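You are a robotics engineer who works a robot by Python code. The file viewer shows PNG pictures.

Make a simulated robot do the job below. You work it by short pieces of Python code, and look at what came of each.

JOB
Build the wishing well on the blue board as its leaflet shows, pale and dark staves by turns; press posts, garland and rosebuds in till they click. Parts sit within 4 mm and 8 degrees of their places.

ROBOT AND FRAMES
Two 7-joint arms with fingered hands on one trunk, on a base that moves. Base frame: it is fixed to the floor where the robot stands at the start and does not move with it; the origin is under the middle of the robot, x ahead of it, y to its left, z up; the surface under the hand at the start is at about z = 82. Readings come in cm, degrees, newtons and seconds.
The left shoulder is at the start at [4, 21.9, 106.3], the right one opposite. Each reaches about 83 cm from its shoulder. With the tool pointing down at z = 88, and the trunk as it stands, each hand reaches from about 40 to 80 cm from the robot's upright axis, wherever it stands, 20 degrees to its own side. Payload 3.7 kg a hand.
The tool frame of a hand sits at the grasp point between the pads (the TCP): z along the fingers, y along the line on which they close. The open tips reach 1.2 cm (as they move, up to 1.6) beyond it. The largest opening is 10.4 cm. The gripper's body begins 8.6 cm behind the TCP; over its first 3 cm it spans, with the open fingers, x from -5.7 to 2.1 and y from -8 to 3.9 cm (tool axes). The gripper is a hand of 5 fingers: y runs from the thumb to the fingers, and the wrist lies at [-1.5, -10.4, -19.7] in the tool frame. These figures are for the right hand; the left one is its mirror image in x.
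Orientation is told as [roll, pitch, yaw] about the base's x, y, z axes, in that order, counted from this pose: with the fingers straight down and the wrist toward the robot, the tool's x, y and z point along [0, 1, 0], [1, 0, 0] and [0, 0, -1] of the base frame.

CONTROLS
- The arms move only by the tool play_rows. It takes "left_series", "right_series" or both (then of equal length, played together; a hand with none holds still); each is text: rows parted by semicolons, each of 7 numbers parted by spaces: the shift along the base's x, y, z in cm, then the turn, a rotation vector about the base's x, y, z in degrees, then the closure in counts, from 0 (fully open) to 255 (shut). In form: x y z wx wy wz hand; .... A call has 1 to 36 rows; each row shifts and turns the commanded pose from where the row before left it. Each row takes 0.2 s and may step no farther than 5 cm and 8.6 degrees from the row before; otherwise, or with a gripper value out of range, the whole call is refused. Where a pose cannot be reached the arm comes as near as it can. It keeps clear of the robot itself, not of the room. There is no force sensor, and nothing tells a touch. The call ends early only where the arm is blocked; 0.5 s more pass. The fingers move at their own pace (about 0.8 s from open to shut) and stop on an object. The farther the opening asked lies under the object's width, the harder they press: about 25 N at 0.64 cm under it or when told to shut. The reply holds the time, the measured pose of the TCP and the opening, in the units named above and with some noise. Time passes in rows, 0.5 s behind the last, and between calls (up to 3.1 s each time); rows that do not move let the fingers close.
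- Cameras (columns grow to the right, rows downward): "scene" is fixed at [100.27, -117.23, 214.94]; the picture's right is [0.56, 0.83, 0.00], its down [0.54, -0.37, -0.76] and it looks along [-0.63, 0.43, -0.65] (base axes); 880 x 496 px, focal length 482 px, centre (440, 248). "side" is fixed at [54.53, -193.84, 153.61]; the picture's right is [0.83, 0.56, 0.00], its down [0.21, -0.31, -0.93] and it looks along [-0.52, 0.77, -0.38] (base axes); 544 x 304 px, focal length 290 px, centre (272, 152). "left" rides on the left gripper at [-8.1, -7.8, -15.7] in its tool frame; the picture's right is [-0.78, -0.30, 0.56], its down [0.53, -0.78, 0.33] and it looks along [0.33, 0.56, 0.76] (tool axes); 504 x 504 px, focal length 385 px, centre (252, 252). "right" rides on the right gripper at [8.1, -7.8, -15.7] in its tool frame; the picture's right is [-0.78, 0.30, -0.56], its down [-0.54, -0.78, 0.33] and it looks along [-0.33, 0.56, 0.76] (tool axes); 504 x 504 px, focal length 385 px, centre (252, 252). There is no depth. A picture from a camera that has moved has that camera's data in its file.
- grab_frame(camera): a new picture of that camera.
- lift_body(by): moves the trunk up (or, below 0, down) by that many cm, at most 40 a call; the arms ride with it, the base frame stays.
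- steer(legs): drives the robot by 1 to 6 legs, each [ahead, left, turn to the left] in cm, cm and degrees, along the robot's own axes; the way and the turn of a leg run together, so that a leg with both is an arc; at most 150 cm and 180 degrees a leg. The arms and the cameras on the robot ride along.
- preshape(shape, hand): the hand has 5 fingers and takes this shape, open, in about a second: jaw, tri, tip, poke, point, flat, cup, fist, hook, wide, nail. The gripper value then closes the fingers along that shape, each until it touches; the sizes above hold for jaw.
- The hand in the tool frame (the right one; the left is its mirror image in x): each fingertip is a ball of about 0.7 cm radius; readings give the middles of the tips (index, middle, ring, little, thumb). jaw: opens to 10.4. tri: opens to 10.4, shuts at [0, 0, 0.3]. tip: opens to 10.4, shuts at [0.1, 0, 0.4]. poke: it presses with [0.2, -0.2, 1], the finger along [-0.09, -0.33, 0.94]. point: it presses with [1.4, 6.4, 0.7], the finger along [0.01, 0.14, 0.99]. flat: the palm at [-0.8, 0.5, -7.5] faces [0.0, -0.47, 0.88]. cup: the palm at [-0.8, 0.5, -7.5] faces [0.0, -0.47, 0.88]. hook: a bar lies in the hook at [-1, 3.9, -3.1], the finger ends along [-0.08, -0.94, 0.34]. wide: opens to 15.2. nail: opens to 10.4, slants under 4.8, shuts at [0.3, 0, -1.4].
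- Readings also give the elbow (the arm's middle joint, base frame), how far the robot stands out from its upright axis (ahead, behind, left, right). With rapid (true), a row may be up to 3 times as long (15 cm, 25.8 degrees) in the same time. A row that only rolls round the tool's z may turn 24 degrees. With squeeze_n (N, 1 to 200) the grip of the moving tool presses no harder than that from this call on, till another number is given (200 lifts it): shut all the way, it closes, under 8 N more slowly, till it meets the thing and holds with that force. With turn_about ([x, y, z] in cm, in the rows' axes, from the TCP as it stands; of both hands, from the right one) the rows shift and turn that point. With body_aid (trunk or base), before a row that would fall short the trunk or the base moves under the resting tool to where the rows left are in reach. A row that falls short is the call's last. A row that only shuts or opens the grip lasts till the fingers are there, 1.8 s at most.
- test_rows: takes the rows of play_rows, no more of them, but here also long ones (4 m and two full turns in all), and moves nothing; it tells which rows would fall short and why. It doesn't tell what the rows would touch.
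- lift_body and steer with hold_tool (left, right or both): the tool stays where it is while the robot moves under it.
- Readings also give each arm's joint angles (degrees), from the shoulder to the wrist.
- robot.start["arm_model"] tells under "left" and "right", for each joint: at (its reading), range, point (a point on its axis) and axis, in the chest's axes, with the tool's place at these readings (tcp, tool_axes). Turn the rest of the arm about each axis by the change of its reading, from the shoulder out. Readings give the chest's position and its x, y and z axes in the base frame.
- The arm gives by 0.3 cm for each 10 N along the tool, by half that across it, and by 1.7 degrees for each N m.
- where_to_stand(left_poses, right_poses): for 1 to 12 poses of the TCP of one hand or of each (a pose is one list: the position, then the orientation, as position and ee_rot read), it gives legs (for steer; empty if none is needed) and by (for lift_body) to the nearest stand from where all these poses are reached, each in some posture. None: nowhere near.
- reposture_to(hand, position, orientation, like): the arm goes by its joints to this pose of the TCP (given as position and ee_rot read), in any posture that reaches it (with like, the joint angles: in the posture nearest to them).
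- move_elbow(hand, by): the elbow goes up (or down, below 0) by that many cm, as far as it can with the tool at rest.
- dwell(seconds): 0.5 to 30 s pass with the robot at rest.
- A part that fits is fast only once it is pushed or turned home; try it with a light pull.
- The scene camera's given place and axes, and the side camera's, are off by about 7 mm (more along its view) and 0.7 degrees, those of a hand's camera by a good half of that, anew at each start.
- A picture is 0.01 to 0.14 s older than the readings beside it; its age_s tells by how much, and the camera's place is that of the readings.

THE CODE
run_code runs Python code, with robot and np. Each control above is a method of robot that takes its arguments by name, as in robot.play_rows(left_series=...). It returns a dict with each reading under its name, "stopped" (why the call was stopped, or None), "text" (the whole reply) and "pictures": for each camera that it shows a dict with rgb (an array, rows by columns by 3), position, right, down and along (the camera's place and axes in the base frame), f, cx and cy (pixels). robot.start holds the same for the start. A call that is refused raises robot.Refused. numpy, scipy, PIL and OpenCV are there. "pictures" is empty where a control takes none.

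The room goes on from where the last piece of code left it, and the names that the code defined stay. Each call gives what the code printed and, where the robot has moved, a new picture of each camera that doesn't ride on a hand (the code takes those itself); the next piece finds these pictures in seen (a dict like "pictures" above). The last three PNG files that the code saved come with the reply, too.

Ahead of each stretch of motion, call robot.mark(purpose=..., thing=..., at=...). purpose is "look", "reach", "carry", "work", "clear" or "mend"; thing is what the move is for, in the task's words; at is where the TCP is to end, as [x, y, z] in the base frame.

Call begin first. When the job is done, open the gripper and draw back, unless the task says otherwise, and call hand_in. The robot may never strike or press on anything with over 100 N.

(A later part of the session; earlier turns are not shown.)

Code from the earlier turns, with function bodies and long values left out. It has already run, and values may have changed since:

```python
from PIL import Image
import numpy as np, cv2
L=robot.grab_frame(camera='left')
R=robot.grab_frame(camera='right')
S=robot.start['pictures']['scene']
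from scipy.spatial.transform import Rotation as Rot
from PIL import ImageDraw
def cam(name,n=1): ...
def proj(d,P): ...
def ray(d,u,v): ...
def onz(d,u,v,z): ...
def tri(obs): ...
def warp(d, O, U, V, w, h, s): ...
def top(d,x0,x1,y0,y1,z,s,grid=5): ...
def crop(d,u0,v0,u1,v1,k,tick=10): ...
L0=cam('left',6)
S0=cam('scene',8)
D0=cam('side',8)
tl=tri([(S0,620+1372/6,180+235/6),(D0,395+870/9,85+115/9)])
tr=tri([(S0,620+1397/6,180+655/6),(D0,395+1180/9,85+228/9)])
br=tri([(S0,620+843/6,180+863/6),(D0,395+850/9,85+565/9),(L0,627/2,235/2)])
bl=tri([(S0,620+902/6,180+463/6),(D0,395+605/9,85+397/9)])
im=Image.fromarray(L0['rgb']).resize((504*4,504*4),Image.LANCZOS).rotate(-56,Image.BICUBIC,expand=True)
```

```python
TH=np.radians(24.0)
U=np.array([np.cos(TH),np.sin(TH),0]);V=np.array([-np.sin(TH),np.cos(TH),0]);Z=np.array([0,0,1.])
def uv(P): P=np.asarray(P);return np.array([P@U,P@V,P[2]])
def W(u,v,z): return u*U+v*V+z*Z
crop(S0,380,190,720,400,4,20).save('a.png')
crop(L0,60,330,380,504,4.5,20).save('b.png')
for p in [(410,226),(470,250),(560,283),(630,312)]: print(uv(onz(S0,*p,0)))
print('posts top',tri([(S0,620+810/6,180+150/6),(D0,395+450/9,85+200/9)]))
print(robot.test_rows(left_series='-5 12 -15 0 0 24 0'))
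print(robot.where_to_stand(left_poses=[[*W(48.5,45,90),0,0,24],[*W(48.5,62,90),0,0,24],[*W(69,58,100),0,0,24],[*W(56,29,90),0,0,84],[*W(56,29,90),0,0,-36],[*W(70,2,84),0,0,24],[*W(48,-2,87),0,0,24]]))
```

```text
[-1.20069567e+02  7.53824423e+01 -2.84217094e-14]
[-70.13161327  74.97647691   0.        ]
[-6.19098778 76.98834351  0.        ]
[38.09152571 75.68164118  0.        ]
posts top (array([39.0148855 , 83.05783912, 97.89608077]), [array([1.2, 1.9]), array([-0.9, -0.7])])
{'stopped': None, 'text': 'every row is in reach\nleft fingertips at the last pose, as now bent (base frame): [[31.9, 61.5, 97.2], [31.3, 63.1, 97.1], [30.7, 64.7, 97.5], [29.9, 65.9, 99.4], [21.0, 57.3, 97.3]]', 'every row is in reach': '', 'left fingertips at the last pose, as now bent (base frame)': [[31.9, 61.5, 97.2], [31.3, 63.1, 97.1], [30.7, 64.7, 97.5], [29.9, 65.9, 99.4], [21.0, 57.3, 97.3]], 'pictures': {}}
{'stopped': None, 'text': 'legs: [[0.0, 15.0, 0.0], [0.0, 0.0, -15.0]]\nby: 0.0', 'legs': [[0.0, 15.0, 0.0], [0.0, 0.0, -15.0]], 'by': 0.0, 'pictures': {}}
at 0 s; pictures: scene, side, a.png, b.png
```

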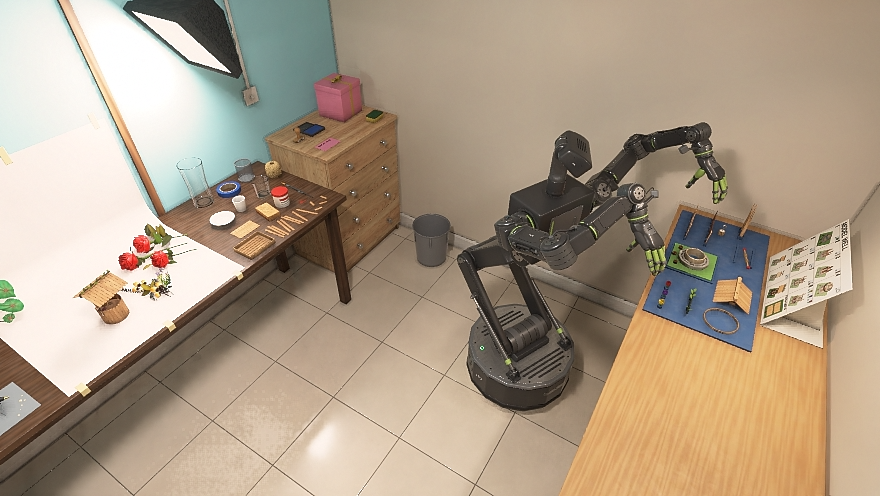

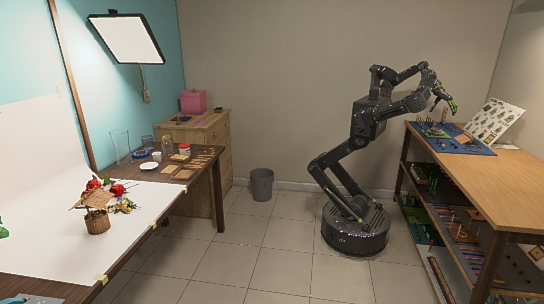

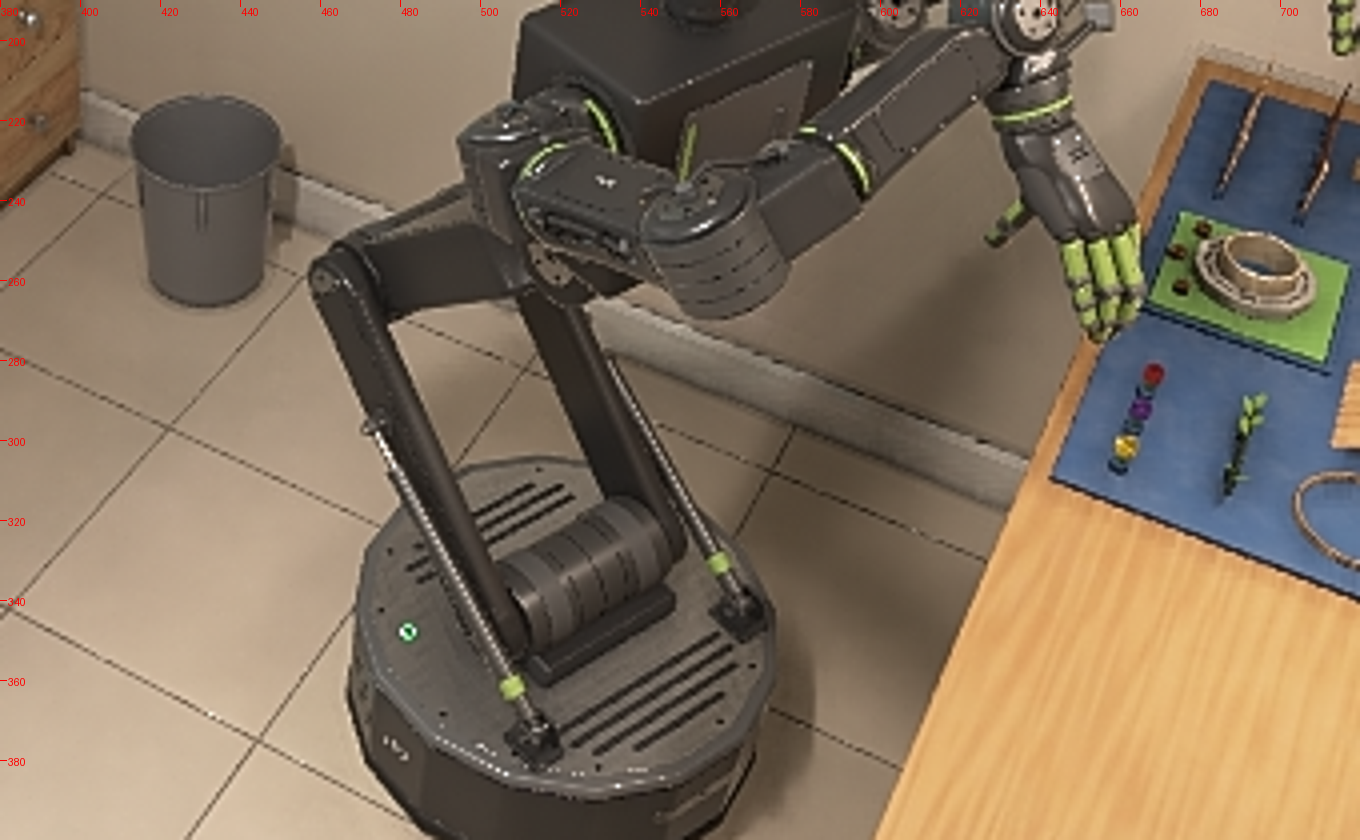

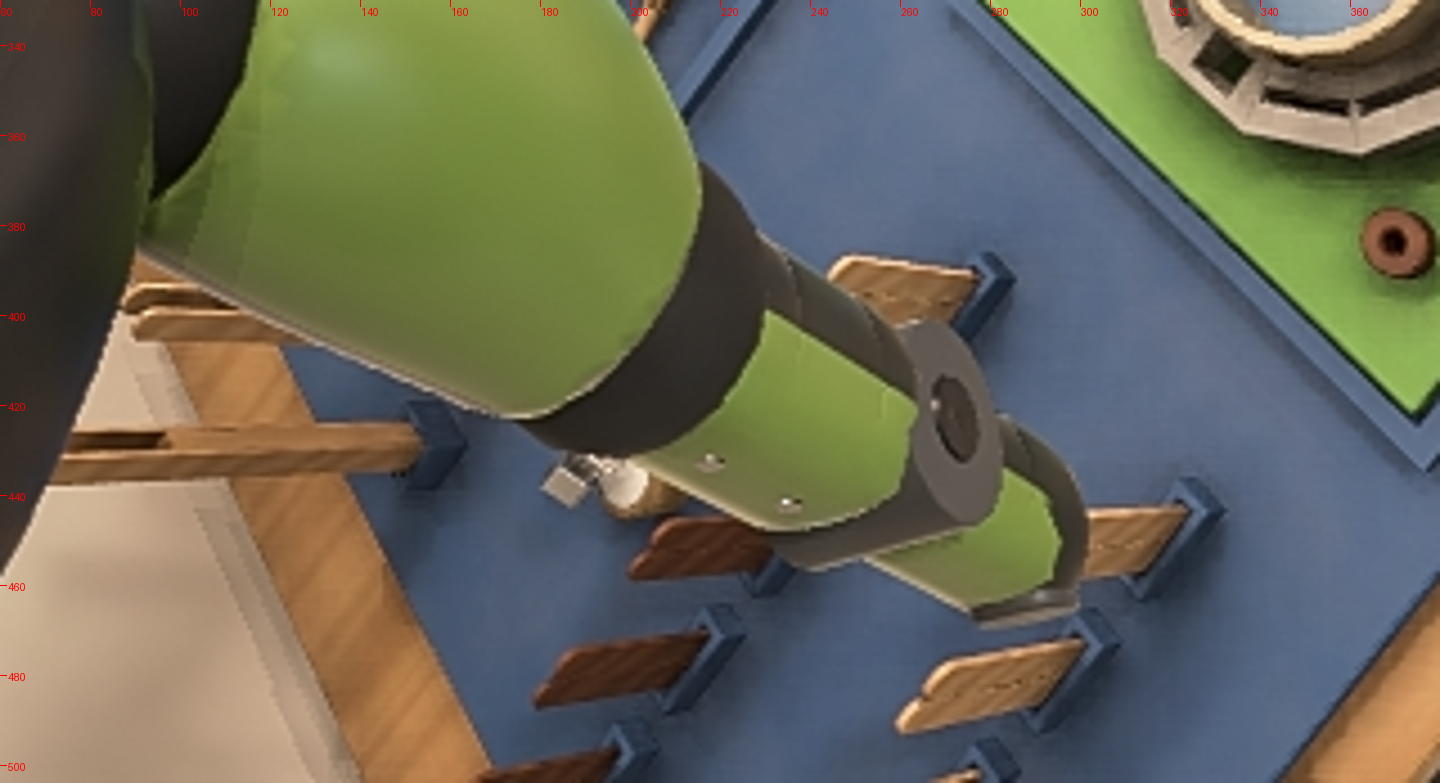

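```python
from scipy.optimize import least_squares
AM=robot.start['arm_model']
R00=np.array([[0,1,0],[1,0,0],[0,0,-1.]]).T
def Rof(rpy): return Rot.from_euler('xyz',rpy,degrees=True).as_matrix()@R00
def rpy_of(R): return Rot.from_matrix(R@R00.T).as_euler('xyz',degrees=True)
def fk(hand,q):
    m=AM[hand]; R=np.eye(3); t=np.zeros(3); pts=[]
    for i in range(7):
        p=np.array(m['point'][i]);a=np.array(m['axis'][i]);a=a/np.linalg.norm(a)
        pts.append(R@p+t)
        Ri=Rot.from_rotvec(a*np.radians(q[i]-m['at'][i])).as_matrix()
        t=R@(p-Ri@p)+t; R=R@Ri
    return R@np.array(m['tcp'])+t, R@np.array(m['tool_axes']).T, pts
def ik(hand,P,R,q0,w=0.003):
    rg=np.array(AM[hand]['range']); mid=rg.mean(1); half=(rg[:,1]-rg[:,0])/2
    def f(q):
        p,r,_=fk(hand,q)
        return np.r_[p-P,np.degrees(Rot.from_matrix(r@R.T).as_rotvec())*0.5,w*(q-q0),0.1*((q-mid)/half)**5]
    s=least_squares(f,q0,bounds=(rg[:,0],rg[:,1]))
    return s.x,np.linalg.norm(s.fun[:6]),np.minimum(s.x-rg[:,0],rg[:,1]-s.x)
poses=[(48.5,45,90,0),(48.5,63,90,0),(58,63,90,0),(69,60,100,0),(72,45,84,0),(58.5,33,91,60),(53.5,25,91,60),(58.5,25,91,-60),(53.5,33,91,-60),(56,34,104,0),(56,29,106,0),(70,2,84,0),(48,-2,87,0),(72,19,88,0),(59,6,86,0)]
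for (bu,bv,hd,dz) in [(0,0,0,0),(0,10,24,0),(0,10,24,10),(5,10,24,10),(3,10,10,10)]:
    B=W(bu,bv,106.25+dz); Rb=Rot.from_euler('z',hd,degrees=True).as_matrix()
    print('--',bu,bv,hd,dz)
    for (u,v,z,yw) in poses:
        q,e,mg=ik('left',Rb.T@(W(u,v,z)-B),Rb.T@Rof([0,0,24+yw]),np.array(AM['left']['at']))
        el=uv(Rb@fk('left',q)[2][3]+B)
        print((u,v,z,yw),q.round(0),round(e,2),mg.min().round(0),el.round(0))
```

```text
-- 0 0 0 0
(48.5, 45, 90, 0) [ 60. 127. -73. 110.  98. -40.  12.] 0.0 20.0 [  9.  48. 116.]
(48.5, 63, 90, 0) [ 75. 118. -81.  67. 117. -56. -32.] 0.0 29.0 [ 13.  50. 110.]
(58, 63, 90, 0) [ 47. 100. -57.  43. 122. -58. -37.] 0.0 41.0 [ 23.  48. 110.]
(69, 60, 100, 0) [113.  67. -52.   8.  55. -73. -41.] 2.78 6.0 [ 35.  40. 113.]
(72, 45, 84, 0) [ 48.  73. -30.  51.  73. -60.  -6.] 0.0 49.0 [ 33.  42. 101.]
(58.5, 33, 91, 60) [-17. 118.   4. 105.  76. -80. 110.] 0.0 29.0 [ 30.  41. 120.]
(53.5, 25, 91, 60) [-21. 128.   9. 118.  84. -80. 127.] 0.01 19.0 [ 31.  37. 124.]
(58.5, 25, 91, -60) [ 32.  87. -21.  91. 108. -70. -35.] 0.0 45.0 [ 28.  46. 105.]
(53.5, 33, 91, -60) [ 51. 106. -54.  94. 128. -63. -53.] 0.0 36.0 [ 21.  48. 112.]
(56, 34, 104, 0) [ 42. 107. -21. 103.  90. -75.  30.] 0.0 40.0 [ 21.  48. 114.]
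(56, 29, 106, 0) [ 23. 111.  -2. 105.  93. -75.  38.] 0.0 36.0 [ 22.  46. 118.]
(70, 2, 84, 0) [ 63.  38. -50.  80.  35. -84.  51.] 0.0 31.0 [42. 25. 96.]
(48, -2, 87, 0) [-50. 147.  44. 126.  68. -67. 118.] 0.01 0.0 [ 39.  24. 123.]
(72, 19, 88, 0) [ 59.  57. -39.  80.  48. -79.  34.] 0.0 36.0 [38. 35. 98.]
(59, 6, 86, 0) [-46. 137.  29. 112.  67. -51.  97.] 0.01 10.0 [ 38.  30. 122.]
-- 0 10 24 0
(48.5, 45, 90, 0) [ 48.  68. -31. 112.  62. -81.  33.] 0.0 32.0 [15. 61. 99.]
(48.5, 63, 90, 0) [ 40.  79. -25.  86.  80. -68.   0.] 0.0 47.0 [ 10.  63. 102.]
(58, 63, 90, 0) [ 65.  59. -37.  61.  68. -73.  -9.] 0.0 42.0 [ 20.  58. 101.]
(69, 60, 100, 0) [101.  31. -52.   8.  64. -69. -26.] 1.97 6.0 [ 31.  47. 113.]
(72, 45, 84, 0) [ 77.  28. -52.  34.  57. -60.   0.] 0.01 32.0 [ 32.  45. 101.]
(58.5, 33, 91, 60) [-66. 147.  63.  89.  76. -88. 113.] 2.52 0.0 [ 30.  47. 117.]
(53.5, 25, 91, 60) [-66. 147.  69. 103.  77. -94. 125.] 5.14 0.0 [ 29.  47. 117.]
(58.5, 25, 91, -60) [ 72.  32. -47.  75.  81. -82. -26.] 0.0 33.0 [31. 47. 99.]
(53.5, 33, 91, -60) [ 65.  46. -41.  87.  87. -85. -28.] 0.0 30.0 [25. 53. 98.]
(56, 34, 104, 0) [-32. 146.  33.  92. 112. -47.  40.] 0.0 1.0 [ 20.  48. 129.]
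(56, 29, 106, 0) [-38. 147.  48.  90. 105. -57.  48.] 0.01 0.0 [ 22.  48. 127.]
(70, 2, 84, 0) [ 86. -23. -73.   8.  50. -57.  38.] 1.04 0.0 [ 32.  18. 105.]
(48, -2, 87, 0) [  74.   -4.  -72.   88.   34. -103.   77.] 0.0 12.0 [34. 27. 98.]
(72, 19, 88, 0) [ 82.   6. -61.  40.  44. -69.  31.] 0.01 29.0 [ 36.  33. 103.]
(59, 6, 86, 0) [ 73.   4. -65.  75.  34. -89.  59.] 0.0 26.0 [35. 32. 98.]
-- 0 10 24 10
(48.5, 45, 90, 0) [ 32.  67. -32. 111.  52. -68.  35.] 0.0 33.0 [ 13.  60. 106.]
(48.5, 63, 90, 0) [ 27.  79. -28.  85.  80. -51.   0.] 0.0 59.0 [  9.  63. 111.]
(58, 63, 90, 0) [ 53.  58. -37.  60.  70. -61. -11.] 0.0 54.0 [ 19.  58. 107.]
(69, 60, 100, 0) [ 90.  32. -50.   8.  67. -61. -29.] 0.93 6.0 [ 32.  47. 118.]
(72, 45, 84, 0) [ 71.  22. -52.  20.  60. -47.  -8.] 0.02 18.0 [ 33.  42. 108.]
(58.5, 33, 91, 60) [  65.   27.  -61.   82.   27. -110.   95.] 0.0 5.0 [ 31.  44. 105.]
(53.5, 25, 91, 60) [-66. 147.  54. 107.  74. -78. 133.] 7.58 0.0 [ 30.  48. 127.]
(58.5, 25, 91, -60) [ 61.  32. -49.  74.  78. -73. -31.] 0.0 42.0 [ 29.  47. 104.]
(53.5, 33, 91, -60) [ 53.  46. -42.  86.  83. -75. -34.] 0.0 40.0 [ 23.  54. 104.]
(56, 34, 104, 0) [-40. 145.  30. 100.  94. -37.  57.] 0.0 2.0 [ 22.  49. 135.]
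(56, 29, 106, 0) [-43. 147.  40.  99.  92. -45.  62.] 0.0 0.0 [ 24.  48. 135.]
(70, 2, 84, 0) [ 76. -23. -73.   8.  42. -47.  42.] 2.11 0.0 [ 32.  18. 110.]
(48, -2, 87, 0) [ 59.  -4. -73.  86.  20. -96.  74.] 0.0 19.0 [ 31.  28. 101.]
(72, 19, 88, 0) [ 73.   4. -62.  36.  40. -59.  32.] 0.01 27.0 [ 35.  32. 108.]
(59, 6, 86, 0) [ 61.   3. -66.  72.  24. -80.  59.] 0.0 26.0 [ 32.  32. 102.]
-- 5 10 24 10
(48.5, 45, 90, 0) [ 20.  77. -27. 122.  53. -62.  42.] 0.0 22.0 [ 13.  62. 110.]
(48.5, 63, 90, 0) [ 24.  94. -40.  95.  91. -36.   3.] 0.0 49.0 [ 10.  63. 118.]
(58, 63, 90, 0) [ 40.  68. -32.  74.  74. -58.  -4.] 0.0 57.0 [ 19.  61. 108.]
(69, 60, 100, 0) [ 76.  47. -44.  45.  64. -70. -12.] 0.01 43.0 [ 31.  54. 112.]
(72, 45, 84, 0) [ 59.  36. -48.  55.  51. -56.  10.] 0.0 53.0 [ 32.  49. 104.]
(58.5, 33, 91, 60) [  65.   33.  -65.   96.   33. -115.  104.] 0.01 0.0 [ 34.  47. 105.]
(53.5, 25, 91, 60) [-66. 147.  55. 114.  74. -82. 139.] 5.97 0.0 [ 35.  48. 127.]
(58.5, 25, 91, -60) [ 55.  39. -47.  90.  77. -73. -23.] 0.0 42.0 [ 31.  50. 103.]
(53.5, 33, 91, -60) [ 46.  53. -39. 100.  84. -73. -28.] 0.0 42.0 [ 25.  56. 104.]
(56, 34, 104, 0) [-34. 140.  29. 112.  86. -40.  65.] 0.0 7.0 [ 24.  52. 136.]
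(56, 29, 106, 0) [-35. 145.  35. 111.  89. -44.  70.] 0.0 2.0 [ 26.  49. 137.]
(70, 2, 84, 0) [ 69. -12. -70.  36.  30. -63.  53.] 0.01 11.0 [ 38.  23. 106.]
(48, -2, 87, 0) [  57.   -3.  -76.   95.   19. -103.   79.] 0.0 12.0 [36. 28. 99.]
(72, 19, 88, 0) [ 66.  14. -59.  62.  33. -70.  41.] 0.0 37.0 [ 38.  37. 104.]
(59, 6, 86, 0) [ 57.   6. -66.  85.  21. -88.  64.] 0.0 27.0 [ 36.  33. 100.]
-- 3 10 10 10
(48.5, 45, 90, 0) [ 40. 106. -64. 126.  52. -40.  60.] 0.01 18.0 [ 16.  61. 122.]
(48.5, 63, 90, 0) [ 45. 112. -77.  97. 110. -23.  -8.] 0.0 35.0 [ 13.  61. 124.]
(58, 63, 90, 0) [ 26.  97. -47.  78. 105. -34.  -6.] 0.0 50.0 [ 20.  61. 119.]
(69, 60, 100, 0) [ 62.  68. -33.  54.  69. -71.  -9.] 0.01 44.0 [ 31.  55. 112.]
(72, 45, 84, 0) [ 46.  55. -38.  65.  54. -55.  15.] 0.0 60.0 [ 33.  51. 104.]
(58.5, 33, 91, 60) [  60.   52.  -60.  104.   38. -115.  109.] 0.01 0.0 [ 36.  49. 107.]
(53.5, 25, 91, 60) [  80.   46.  -88.  111.   56. -115.  134.] 0.01 0.0 [ 40.  45. 112.]
(58.5, 25, 91, -60) [ 44.  57. -37.  98.  81. -69. -20.] 0.0 46.0 [ 32.  52. 104.]
(53.5, 33, 91, -60) [ 26.  76. -27. 106.  94. -60. -28.] 0.0 38.0 [ 25.  58. 109.]
(56, 34, 104, 0) [-16. 121.  14. 118.  80. -51.  64.] 0.0 26.0 [ 25.  55. 132.]
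(56, 29, 106, 0) [-21. 131.  20. 118.  84. -50.  71.] 0.0 16.0 [ 27.  51. 136.]
(70, 2, 84, 0) [ 64.   9. -62.  56.  25. -72.  58.] 0.01 32.0 [ 41.  26. 103.]
(48, -2, 87, 0) [  55.   11.  -70.  104.   19. -107.   83.] 0.0 8.0 [38. 28. 99.]
(72, 19, 88, 0) [ 59.  32. -51.  74.  33. -74.  45.] 0.0 41.0 [ 39.  39. 103.]
(59, 6, 86, 0) [-66. 147.  45. 110.  54. -49. 108.] 8.21 0.0 [ 41.  39. 126.]
at 0 s; pictures: none, as the robot has not moved
```

```python
import time,itertools
def rv(a,t):
    K=np.array([[0,-a[2],a[1]],[a[2],0,-a[0]],[-a[1],a[0],0]]);return np.eye(3)+np.sin(t)*K+(1-np.cos(t))*K@K
_AX={h:[np.array(a)/np.linalg.norm(a) for a in AM[h]['axis']] for h in AM}
def fkJ(hand,q):
    m=AM[hand]; R=np.eye(3); t=np.zeros(3); pts=[];axs=[]
    for i in range(7):
        p=np.array(m['point'][i]);a=_AX[hand][i]
        pts.append(R@p+t);axs.append(R@a)
        Ri=rv(a,np.radians(q[i]-m['at'][i]))
        t=R@(p-Ri@p)+t; R=R@Ri
    P=R@np.array(m['tcp'])+t; pts=np.array(pts);axs=np.array(axs)
    J=np.vstack([np.cross(axs,P-pts).T*np.pi/180,axs.T*0.5])
    return P,R@np.array(m['tool_axes']).T,pts,J
def ik2(hand,P,R,q0,n=40):
    rg=np.array(AM[hand]['range']); q=np.array(q0,float)
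    for it in range(n):
        p,r,pts,J=fkJ(hand,q)
        e=np.r_[P-p,0.5*np.degrees(Rot.from_matrix(R@r.T).as_rotvec())]
        Ji=J.T@np.linalg.inv(J@J.T+1e-3*np.eye(6))
        g=np.exp(-(q-rg[:,0])/12)-np.exp(-(rg[:,1]-q)/12)
        dq=Ji@e+(np.eye(7)-Ji@J)@g*40
        dq*=min(1,15/np.abs(dq).max()); q=np.clip(q+dq,rg[:,0],rg[:,1])
    return q,np.linalg.norm(e),np.minimum(q-rg[:,0],rg[:,1]-q).min(),pts
t0=time.time();res=[]
for bu,bv,hd,dz in itertools.product([0,4,8],[0,5,10],[0,8],[0,8,15]):
    B=W(bu,bv,106.25+dz); Rb=Rot.from_euler('z',hd,degrees=True).as_matrix(); ms=[]
    for (u,v,z,yw) in poses:
        q,e,mg,pts=ik2('left',Rb.T@(W(u,v,z)-B),Rb.T@Rof([0,0,24+yw]),[45,90,-40,100,70,-70,30],25)
        ms.append(mg if e<0.5 else -e)
    res.append((min(ms),bu,bv,hd,dz,np.round(ms).astype(int).tolist()))
for r in sorted(res,reverse=True)[:14]: print(r)
print(time.time()-t0)
```

```text
(np.float64(18.565989407419735), 0, 10, 8, 15, [26, 42, 58, 41, 47, 19, 19, 55, 46, 29, 29, 28, 23, 51, 35])
(np.float64(18.549085794442874), 0, 10, 8, 8, [22, 36, 53, 40, 55, 19, 19, 48, 43, 28, 25, 32, 25, 43, 29])
(np.float64(17.327743241363336), 4, 10, 8, 15, [19, 36, 50, 56, 63, 17, 17, 44, 37, 20, 20, 35, 20, 46, 30])
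(np.float64(17.30661163370698), 0, 5, 8, 15, [32, 39, 47, 17, 37, 19, 18, 57, 51, 32, 30, 38, 22, 53, 36])
(np.float64(16.785162800761142), 0, 10, 8, 0, [22, 33, 52, 31, 50, 17, 17, 39, 43, 22, 23, 34, 29, 36, 28])
(np.float64(16.36723136691593), 4, 5, 8, 15, [25, 37, 38, 43, 56, 17, 16, 47, 42, 23, 21, 43, 19, 49, 32])
(np.float64(16.19895775312193), 0, 10, 0, 15, [23, 31, 41, 49, 56, 16, 16, 48, 41, 24, 23, 42, 21, 49, 32])
(np.float64(15.333210334810108), 0, 5, 8, 8, [28, 38, 55, 15, 47, 17, 17, 49, 48, 31, 26, 41, 25, 45, 30])
(np.float64(14.948981146792022), 4, 5, 8, 8, [22, 32, 48, 42, 63, 15, 16, 44, 39, 26, 24, 38, 25, 41, 27])
(np.float64(14.843936386198067), 4, 10, 8, 8, [15, 29, 45, 44, 61, 17, 17, 41, 34, 23, 23, 38, 25, 39, 27])
(np.float64(14.570775449456562), 4, 0, 8, 15, [33, 35, 26, 16, 45, 20, 15, 51, 40, 27, 24, 47, 19, 52, 35])
(np.float64(14.493849842939255), 4, 10, 8, 0, [14, 26, 43, 32, 50, 15, 16, 41, 34, 19, 21, 33, 29, 33, 28])
(np.float64(14.242883686920038), 0, 5, 0, 15, [30, 32, 29, 29, 47, 19, 14, 51, 39, 27, 24, 48, 20, 52, 35])
(np.float64(14.178386093416123), 4, 10, 0, 15, [16, 25, 40, 53, 70, 14, 14, 38, 33, 15, 14, 43, 19, 46, 28])
4.6199705600738525
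at 0 s; pictures: none, as the robot has not moved
```

```python
views={}
def snap(name,n=4):
    d=cam('left',n); views[name]=d; return d
views['L0']=L0
robot.mark(purpose='reach',thing='first pale stave',at=[22.3,59.0,122.4])
r=robot.steer(legs=[[-2.3,7.6,8]]); print(r['text'])
L1=snap('L1')
r=robot.lift_body(by=10); print(r['text'])
r=robot.preshape(shape='tip',hand='left'); print(r['text'])
L2=snap('L2')
crop(L1,0,0,504,504,2,50).save('a.png');crop(L2,0,0,504,504,2,50).save('b.png')
```

```text
t: 1.7
left_position: [21.73, 59.08, 112.41]
left_ee_rot: [-0.1, 0.0, 8.0]
left_opening: 10.36
left_shape: jaw
left_fingertips: [[-0.61, 5.79, 0.29], [1.13, 5.83, 0.35], [2.86, 6.03, 0.0], [4.33, 5.74, -1.91], [0.08, -5.87, 0.19]]
left_joint angles: [48.0, 109.7, -8.6, 103.0, 109.5, -88.6, 9.4]
left_elbow: [-12.31, 58.28, 114.79]
right_position: [39.17, 14.13, 111.06]
right_ee_rot: [0.0, 0.0, 7.9]
right_opening: 10.37
right_shape: jaw
right_fingertips: [[0.58, 5.8, 0.26], [-1.08, 5.92, 0.41], [-2.77, 5.93, 0.07], [-4.31, 5.66, -1.85], [0.04, -5.91, 0.18]]
right_joint angles: [116.3, 15.3, -72.2, 98.8, -98.3, 106.1, -99.3]
right_elbow: [32.55, -16.34, 120.63]
trunk travel left (down, up): [-30.0, 17.1]
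robot x, y, heading: [-2.76, 7.26, 8.0]
stands out: [50.2, 39.9, 58.7, 34.5]
chest position: [-2.9, 7.63, 106.31]
chest axes: [[0.9906, 0.137, -0.0002], [-0.137, 0.9906, -0.0024], [-0.0001, 0.0024, 1.0]]
t: 3.5
left_position: [21.76, 59.12, 122.29]
left_ee_rot: [-0.1, 0.0, 7.9]
left_opening: 10.36
left_shape: jaw
left_fingertips: [[-0.61, 5.79, 0.29], [1.13, 5.83, 0.35], [2.86, 6.03, 0.0], [4.33, 5.74, -1.91], [0.08, -5.87, 0.19]]
left_joint angles: [48.5, 109.6, -9.2, 103.0, 109.4, -88.5, 9.2]
left_elbow: [-12.67, 58.45, 124.61]
right_position: [39.26, 14.19, 121.02]
right_ee_rot: [0.0, 0.1, 7.9]
right_opening: 10.37
right_shape: jaw
right_fingertips: [[0.58, 5.8, 0.26], [-1.08, 5.92, 0.41], [-2.77, 5.93, 0.07], [-4.31, 5.66, -1.85], [0.04, -5.91, 0.18]]
right_joint angles: [116.4, 15.3, -72.4, 98.7, -98.2, 106.0, -99.3]
right_elbow: [32.4, -16.37, 130.48]
trunk travel left (down, up): [-40.0, 7.1]
robot x, y, heading: [-2.75, 7.24, 8.0]
stands out: [50.3, 34.4, 58.7, 34.4]
chest position: [-2.83, 7.73, 116.28]
chest axes: [[0.9906, 0.1368, -0.0009], [-0.1368, 0.9906, -0.0022], [0.0006, 0.0023, 1.0]]
t: 4.4
left_position: [21.72, 59.11, 122.34]
left_ee_rot: [-0.1, 0.1, 8.0]
left_opening: 10.16
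left_shape: tip
left_fingertips: [[0.03, 5.6, 0.38], [0.86, -0.27, -4.28], [2.49, -0.87, -5.1], [3.65, -0.89, -5.66], [0.08, -5.87, 0.19]]
left_joint angles: [48.5, 109.7, -9.1, 103.0, 109.4, -88.6, 9.2]
left_elbow: [-12.67, 58.45, 124.61]
right_position: [39.21, 14.16, 121.02]
right_ee_rot: [0.0, 0.1, 7.9]
right_opening: 10.37
right_shape: jaw
right_fingertips: [[0.58, 5.8, 0.26], [-1.08, 5.92, 0.41], [-2.77, 5.93, 0.07], [-4.31, 5.66, -1.85], [0.04, -5.91, 0.18]]
right_joint angles: [116.4, 15.3, -72.4, 98.8, -98.2, 106.0, -99.2]
right_elbow: [32.4, -16.37, 130.48]
trunk travel left (down, up): [-40.0, 7.1]
robot x, y, heading: [-2.75, 7.24, 8.0]
stands out: [50.2, 34.4, 58.7, 34.5]
chest position: [-2.85, 7.72, 116.28]
chest axes: [[0.9906, 0.1369, -0.0008], [-0.1369, 0.9906, -0.0021], [0.0005, 0.0022, 1.0]]
at 4 s; pictures: scene, side, a.png, b.png
```

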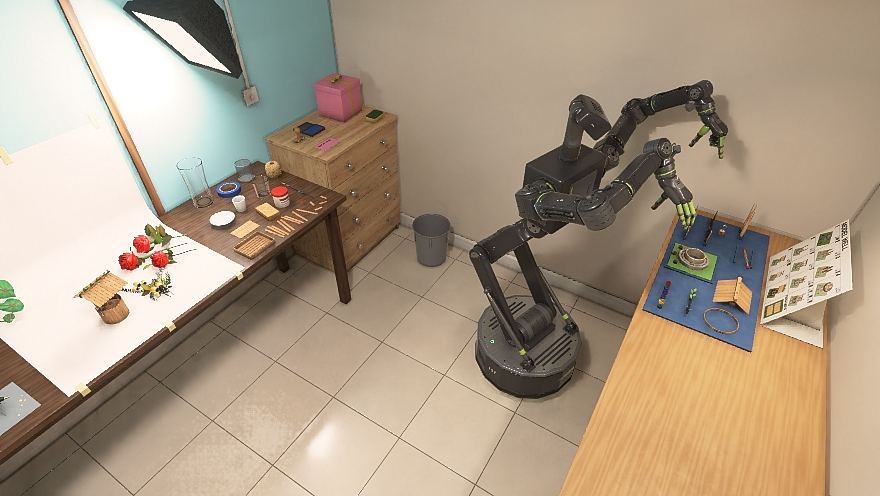

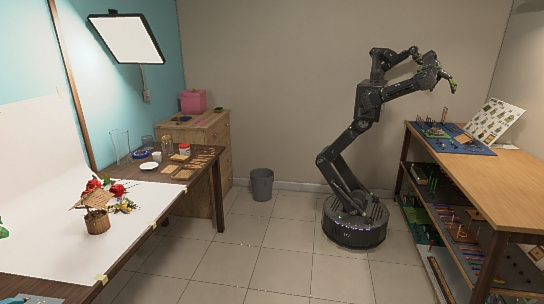

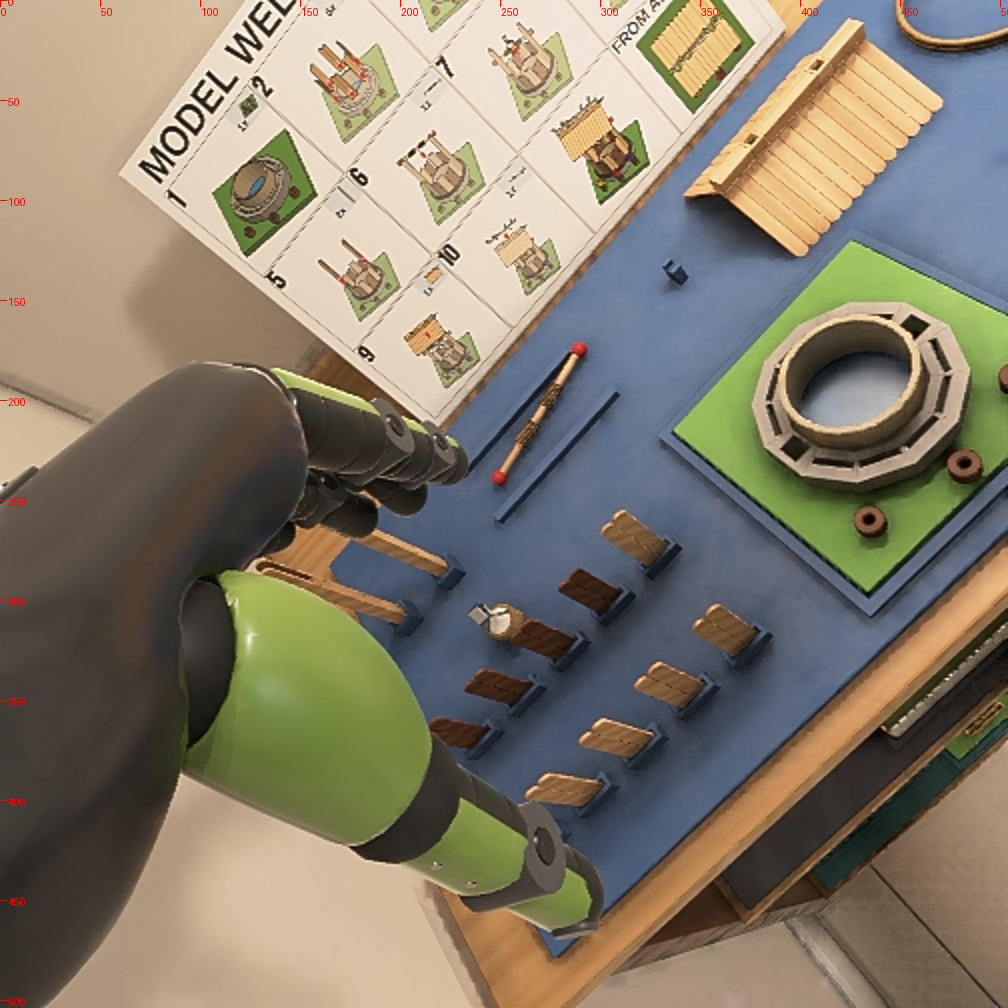

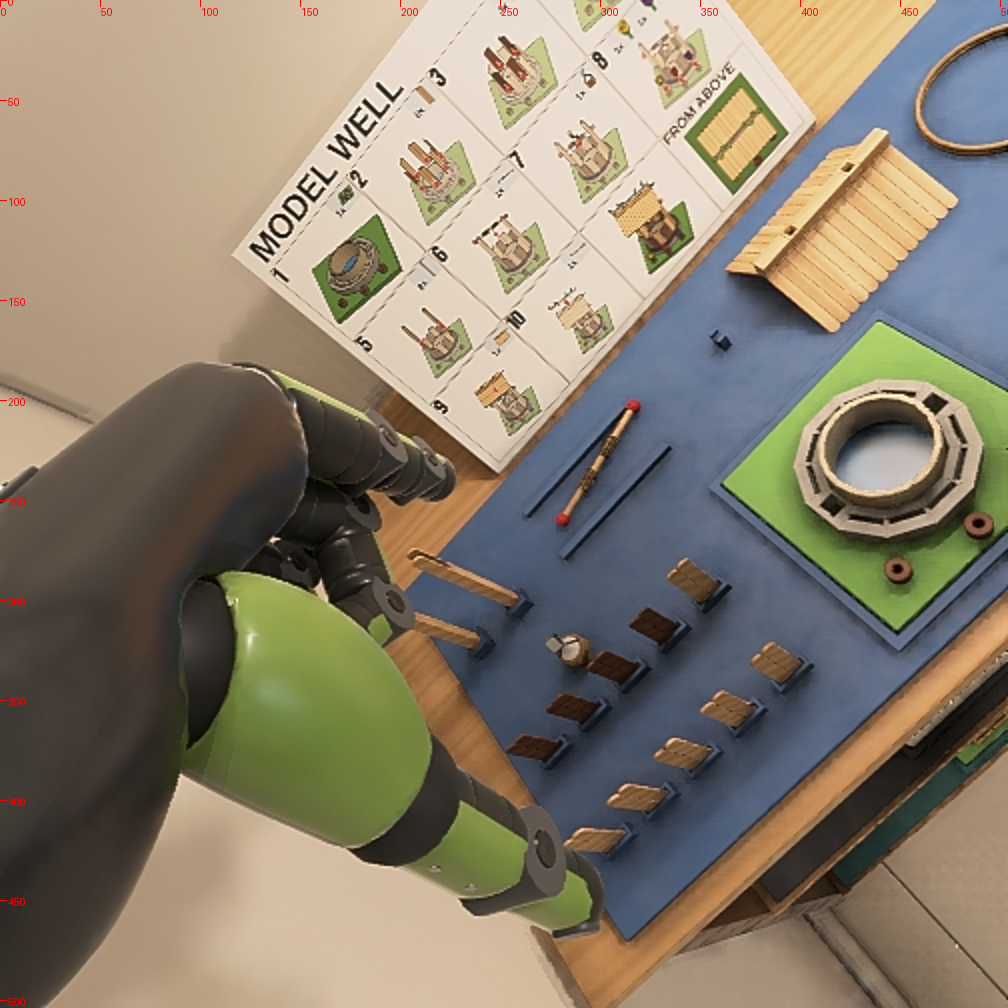

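```python
tl=tri([(L1,120/2,173/2),(L2,232/2,254/2)]);bl=tri([(L1,437/2,426/2),(L2,499/2,472/2)]);br=tri([(L1,787/2,35/2),(L2,817/2,124/2),(L0,627/2,235/2)])
print(tl,bl,br,uv(tl[0]),uv(bl[0]),uv(br[0]))
a=br[0]-bl[0];wl=np.linalg.norm(a);a/=wl;b=bl[0]-tl[0];hl=np.linalg.norm(b);b/=hl
print(wl,hl,a@b)
LF=(tl[0],a,b,wl,hl)
Image.fromarray(warp(L1,tl[0],a,b,wl,hl,38)).save('a.png')
crop(L1,200,230,420,450,5.5).save('b.png')
crop(L1,360,130,504,280,8).save('c.png')
```

```text
(array([ 68.5025184 ,  85.16776853, 109.01339257]), [array([-0.4,  0.6]), array([ 0.3, -0.5])]) (array([54.73079642, 78.77504556, 83.39375009]), [array([-0.9,  1.2]), array([ 0.8, -1.1])]) (array([71.77521952, 41.18270794, 82.47129717]), [array([-0.4,  0. ]), array([0.3, 0.1]), array([ 0.1, -0.1])]) [ 97.22101679  49.94214371 109.01339257] [82.03976805 49.70356464 83.39375009] [82.32044215  8.42866393 82.47129717]
41.2861614346131 29.780754092210305 0.023764516591606093
at 4 s; pictures: a.png, b.png, c.png
```

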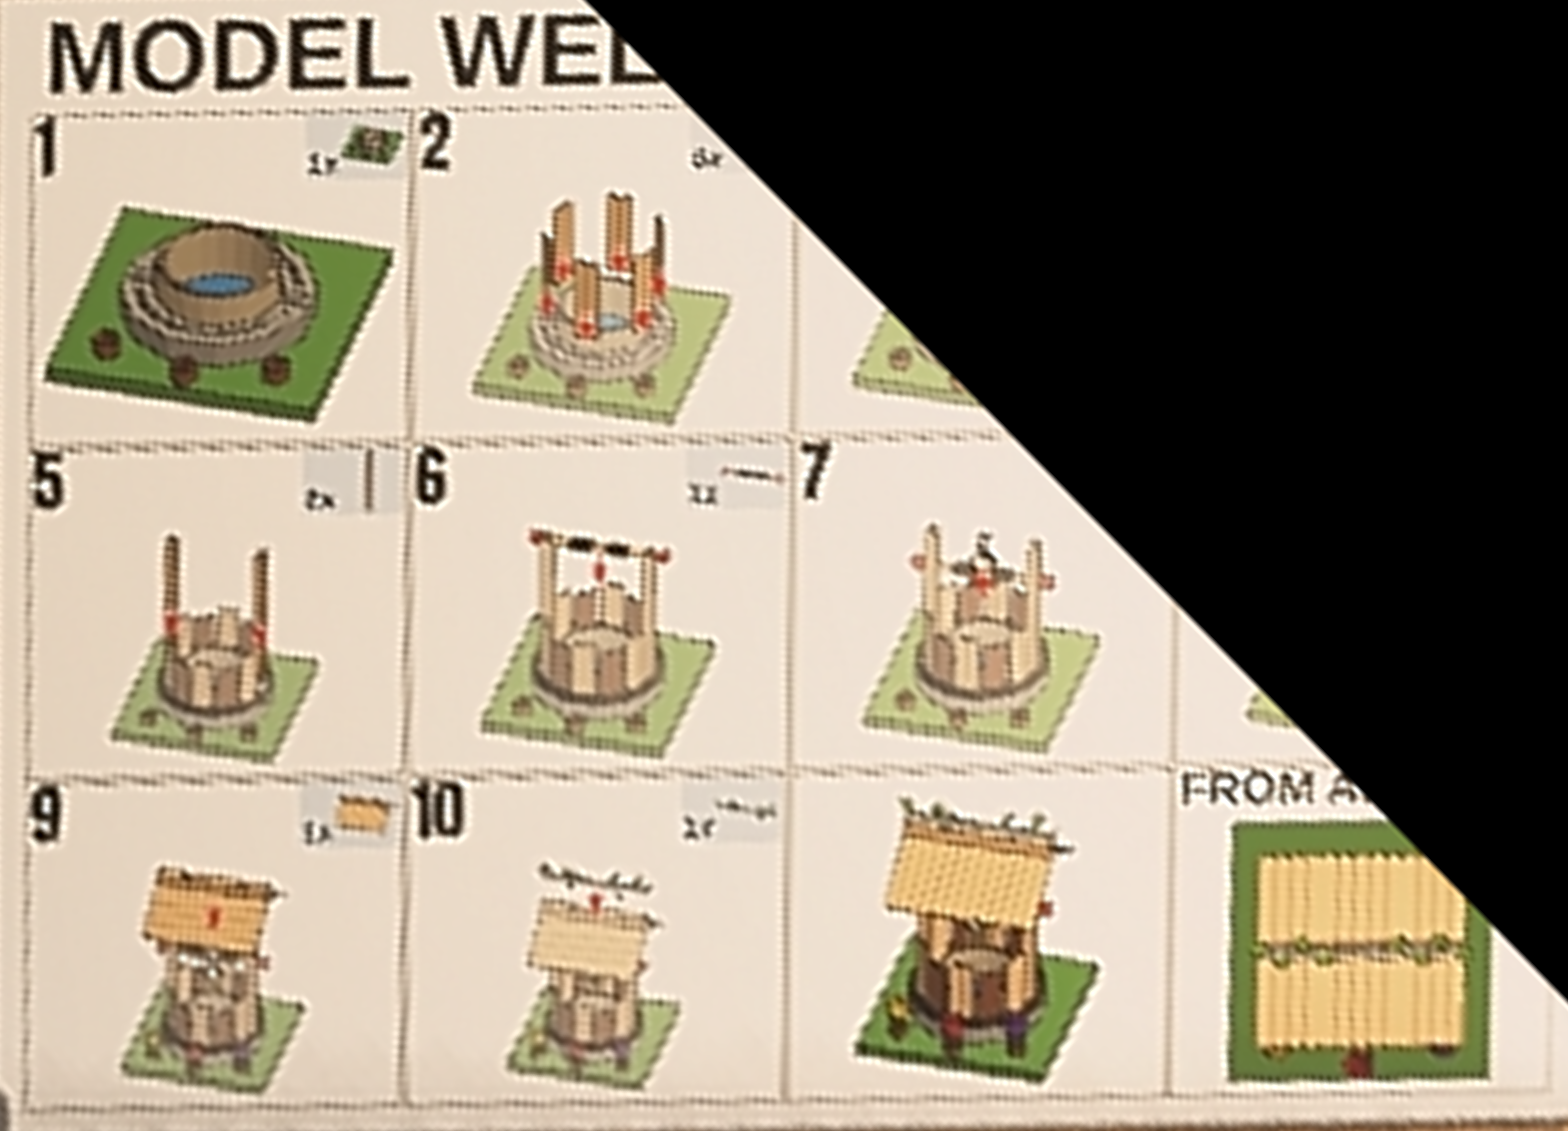

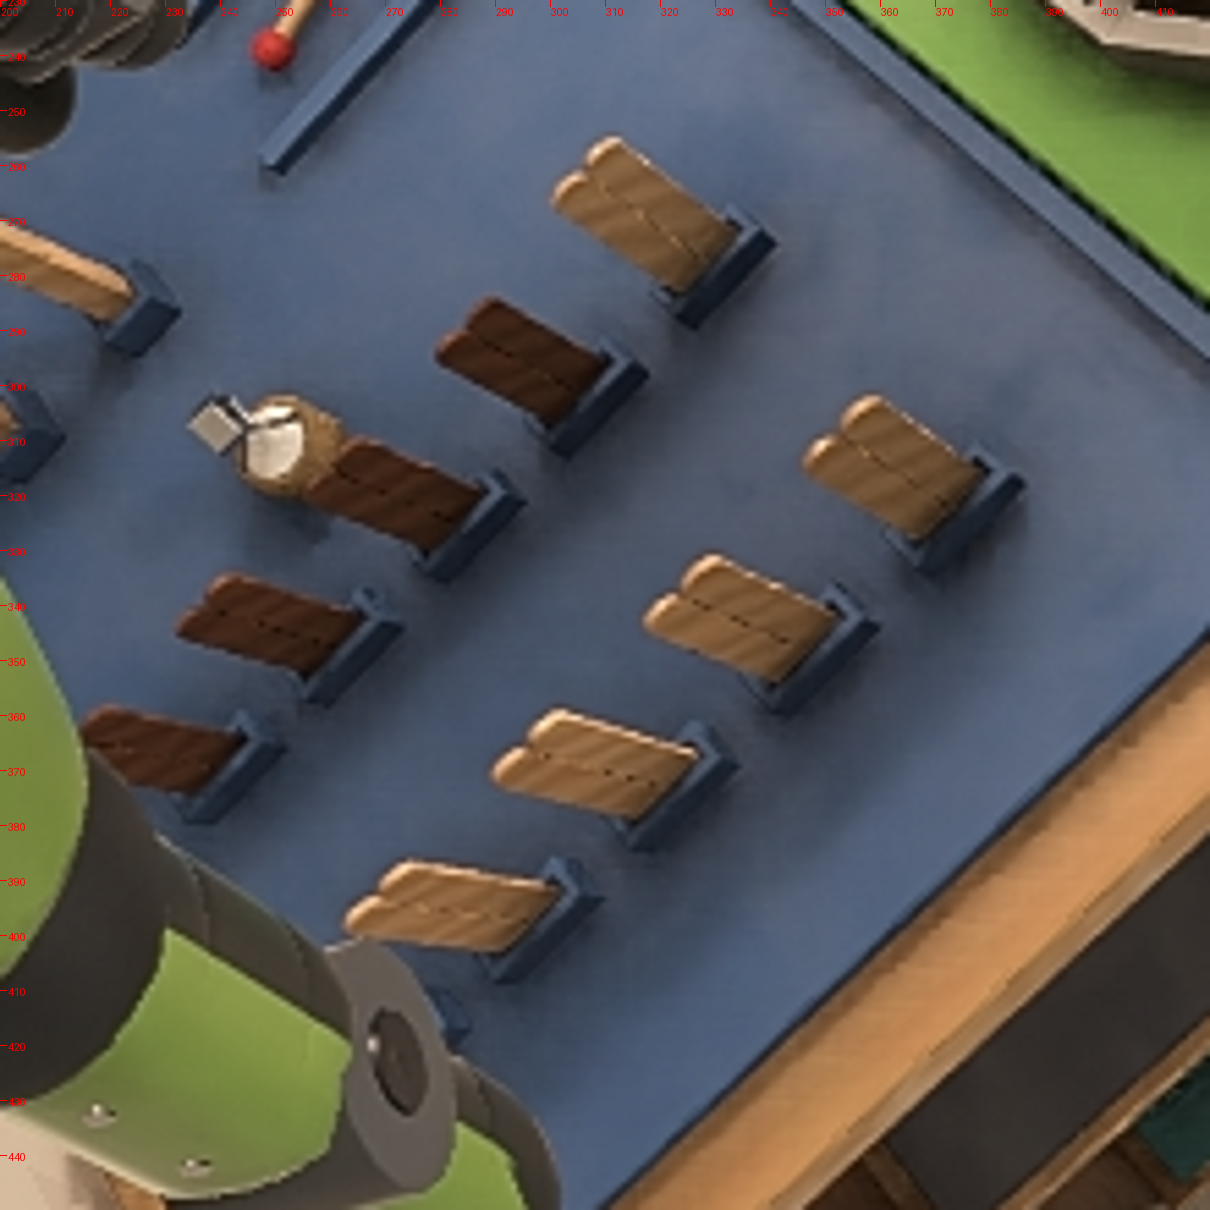

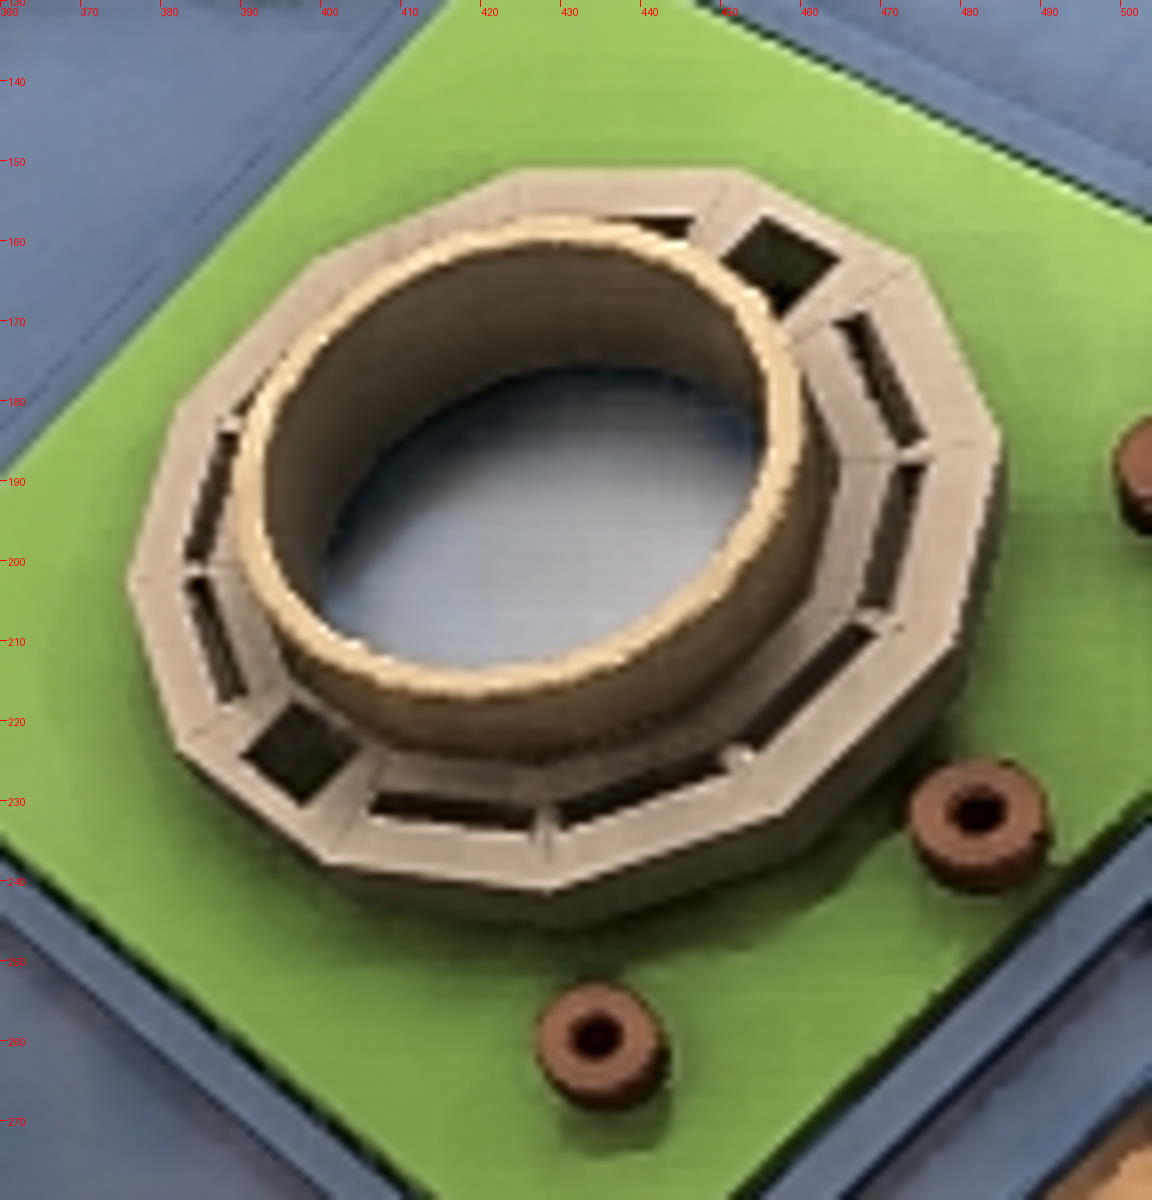

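```python
ds=[robot.grab_frame(camera='left')['pictures']['left'] for _ in range(10)]
print(np.std([d['position'] for d in ds],0),np.std([d['along'] for d in ds],0),np.std([d['rgb'].astype(float) for d in ds],0).mean())
print([d['position'] for d in ds[:4]])
def Rc(d): 
    M=np.stack([d['right'],d['down'],d['along']],1);u_,s_,vt=np.linalg.svd(M);return u_@vt
for d,P,e in ((L0,[31.48,47.73,112.36],[0,0.1,0]),(L1,[21.73,59.08,112.41],[-.1,0,8]),(L2,[21.72,59.11,122.34],[-.1,.1,8])):
    Rt=Rof(e);print(Rt.T@(d['position']-P));print((Rt.T@Rc(d)).T.round(4))
c=np.array([(512,172),(742,170),(918,262),(1001,430),(952,645),(782,812),(548,890),(328,862),(180,748),(128,583),(178,408),(315,262)])/8+[360,130]
for nm,obs in dict(potL=[(L0,742/2,766/2),(L1,360+597/8,130+1038/8),(L2,898/2,568/2)],potM=[(L0,822/2,707/2),(L1,360+978/8,130+812/8),(L2,978/2,524/2)],gFL=[(L0,752/2,845/2),(L1,866/2,593/2),(L2,896/2,633/2)],gBL=[(L0,553/2,657/2),(L1,674/2,433/2),(L2,721/2,484/2)],gBR=[(L0,701/2,456/2),(L1,852/2,241/2),(L2,878/2,320/2)],postR=[(L0,761/2,558/2),(L1,360+780/8,130+262/8),(L2,934/2,402/2)],postL=[(L0,663/2,689/2),(L1,360+300/8,130+752/8),(L2,817/2,502/2)]).items():
    P,e=tri(obs);print(nm,uv(P).round(2),e)
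```

```text
[0.00000000e+00 7.10542736e-15 2.84217094e-14] [1.11022302e-16 0.00000000e+00 1.11022302e-16] 4.716773362490406
[array([ 14.98,  50.1 , 138.07]), array([ 14.98,  50.1 , 138.07]), array([ 14.98,  50.1 , 138.07]), array([ 14.98,  50.1 , 138.07])]
[ -7.94        -7.96740702 -15.69611817]
[[-0.7767 -0.2962  0.5559]
 [ 0.5344 -0.7771  0.3325]
 [ 0.3335  0.5553  0.7618]]
[ -8.03838971  -7.88162648 -15.65599422]
[[-0.7753 -0.298   0.5568]
 [ 0.5365 -0.7759  0.3318]
 [ 0.3332  0.556   0.7615]]
[ -8.01170626  -7.95579836 -15.70217931]
[[-0.7748 -0.298   0.5575]
 [ 0.537  -0.7755  0.3319]
 [ 0.3335  0.5566  0.7609]]
potL [50.01 33.96 84.29] [array([-0.8, -0.4]), array([0. , 0.8]), array([ 0.7, -0.3])]
potM [48.6  28.76 84.39] [array([-0.4,  0.1]), array([-0.5,  1.1]), array([ 0.8, -0.9])]
gFL [47.59 37.06 82.91] [array([-1.7, -0.8]), array([0.7, 1.8]), array([ 0.9, -0.8])]
gBL [63.94 37.2  83.43] [array([-0.4, -0.4]), array([-0.6,  0.5]), array([ 0.9, -0.1])]
gBR [64.1  20.65 83.42] [array([-0.3, -0.1]), array([-0.5,  0.5]), array([ 0.7, -0.3])]
postR [55.81 24.12 85.29] [array([-0.2,  0. ]), array([-0.9,  0.7]), array([ 1. , -0.5])]
postL [56.29 33.64 84.74] [array([-2.6, -2. ]), array([-3.6,  1.2]), array([5.2, 0.9])]
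at 4 s; pictures: none, as the robot has not moved
```

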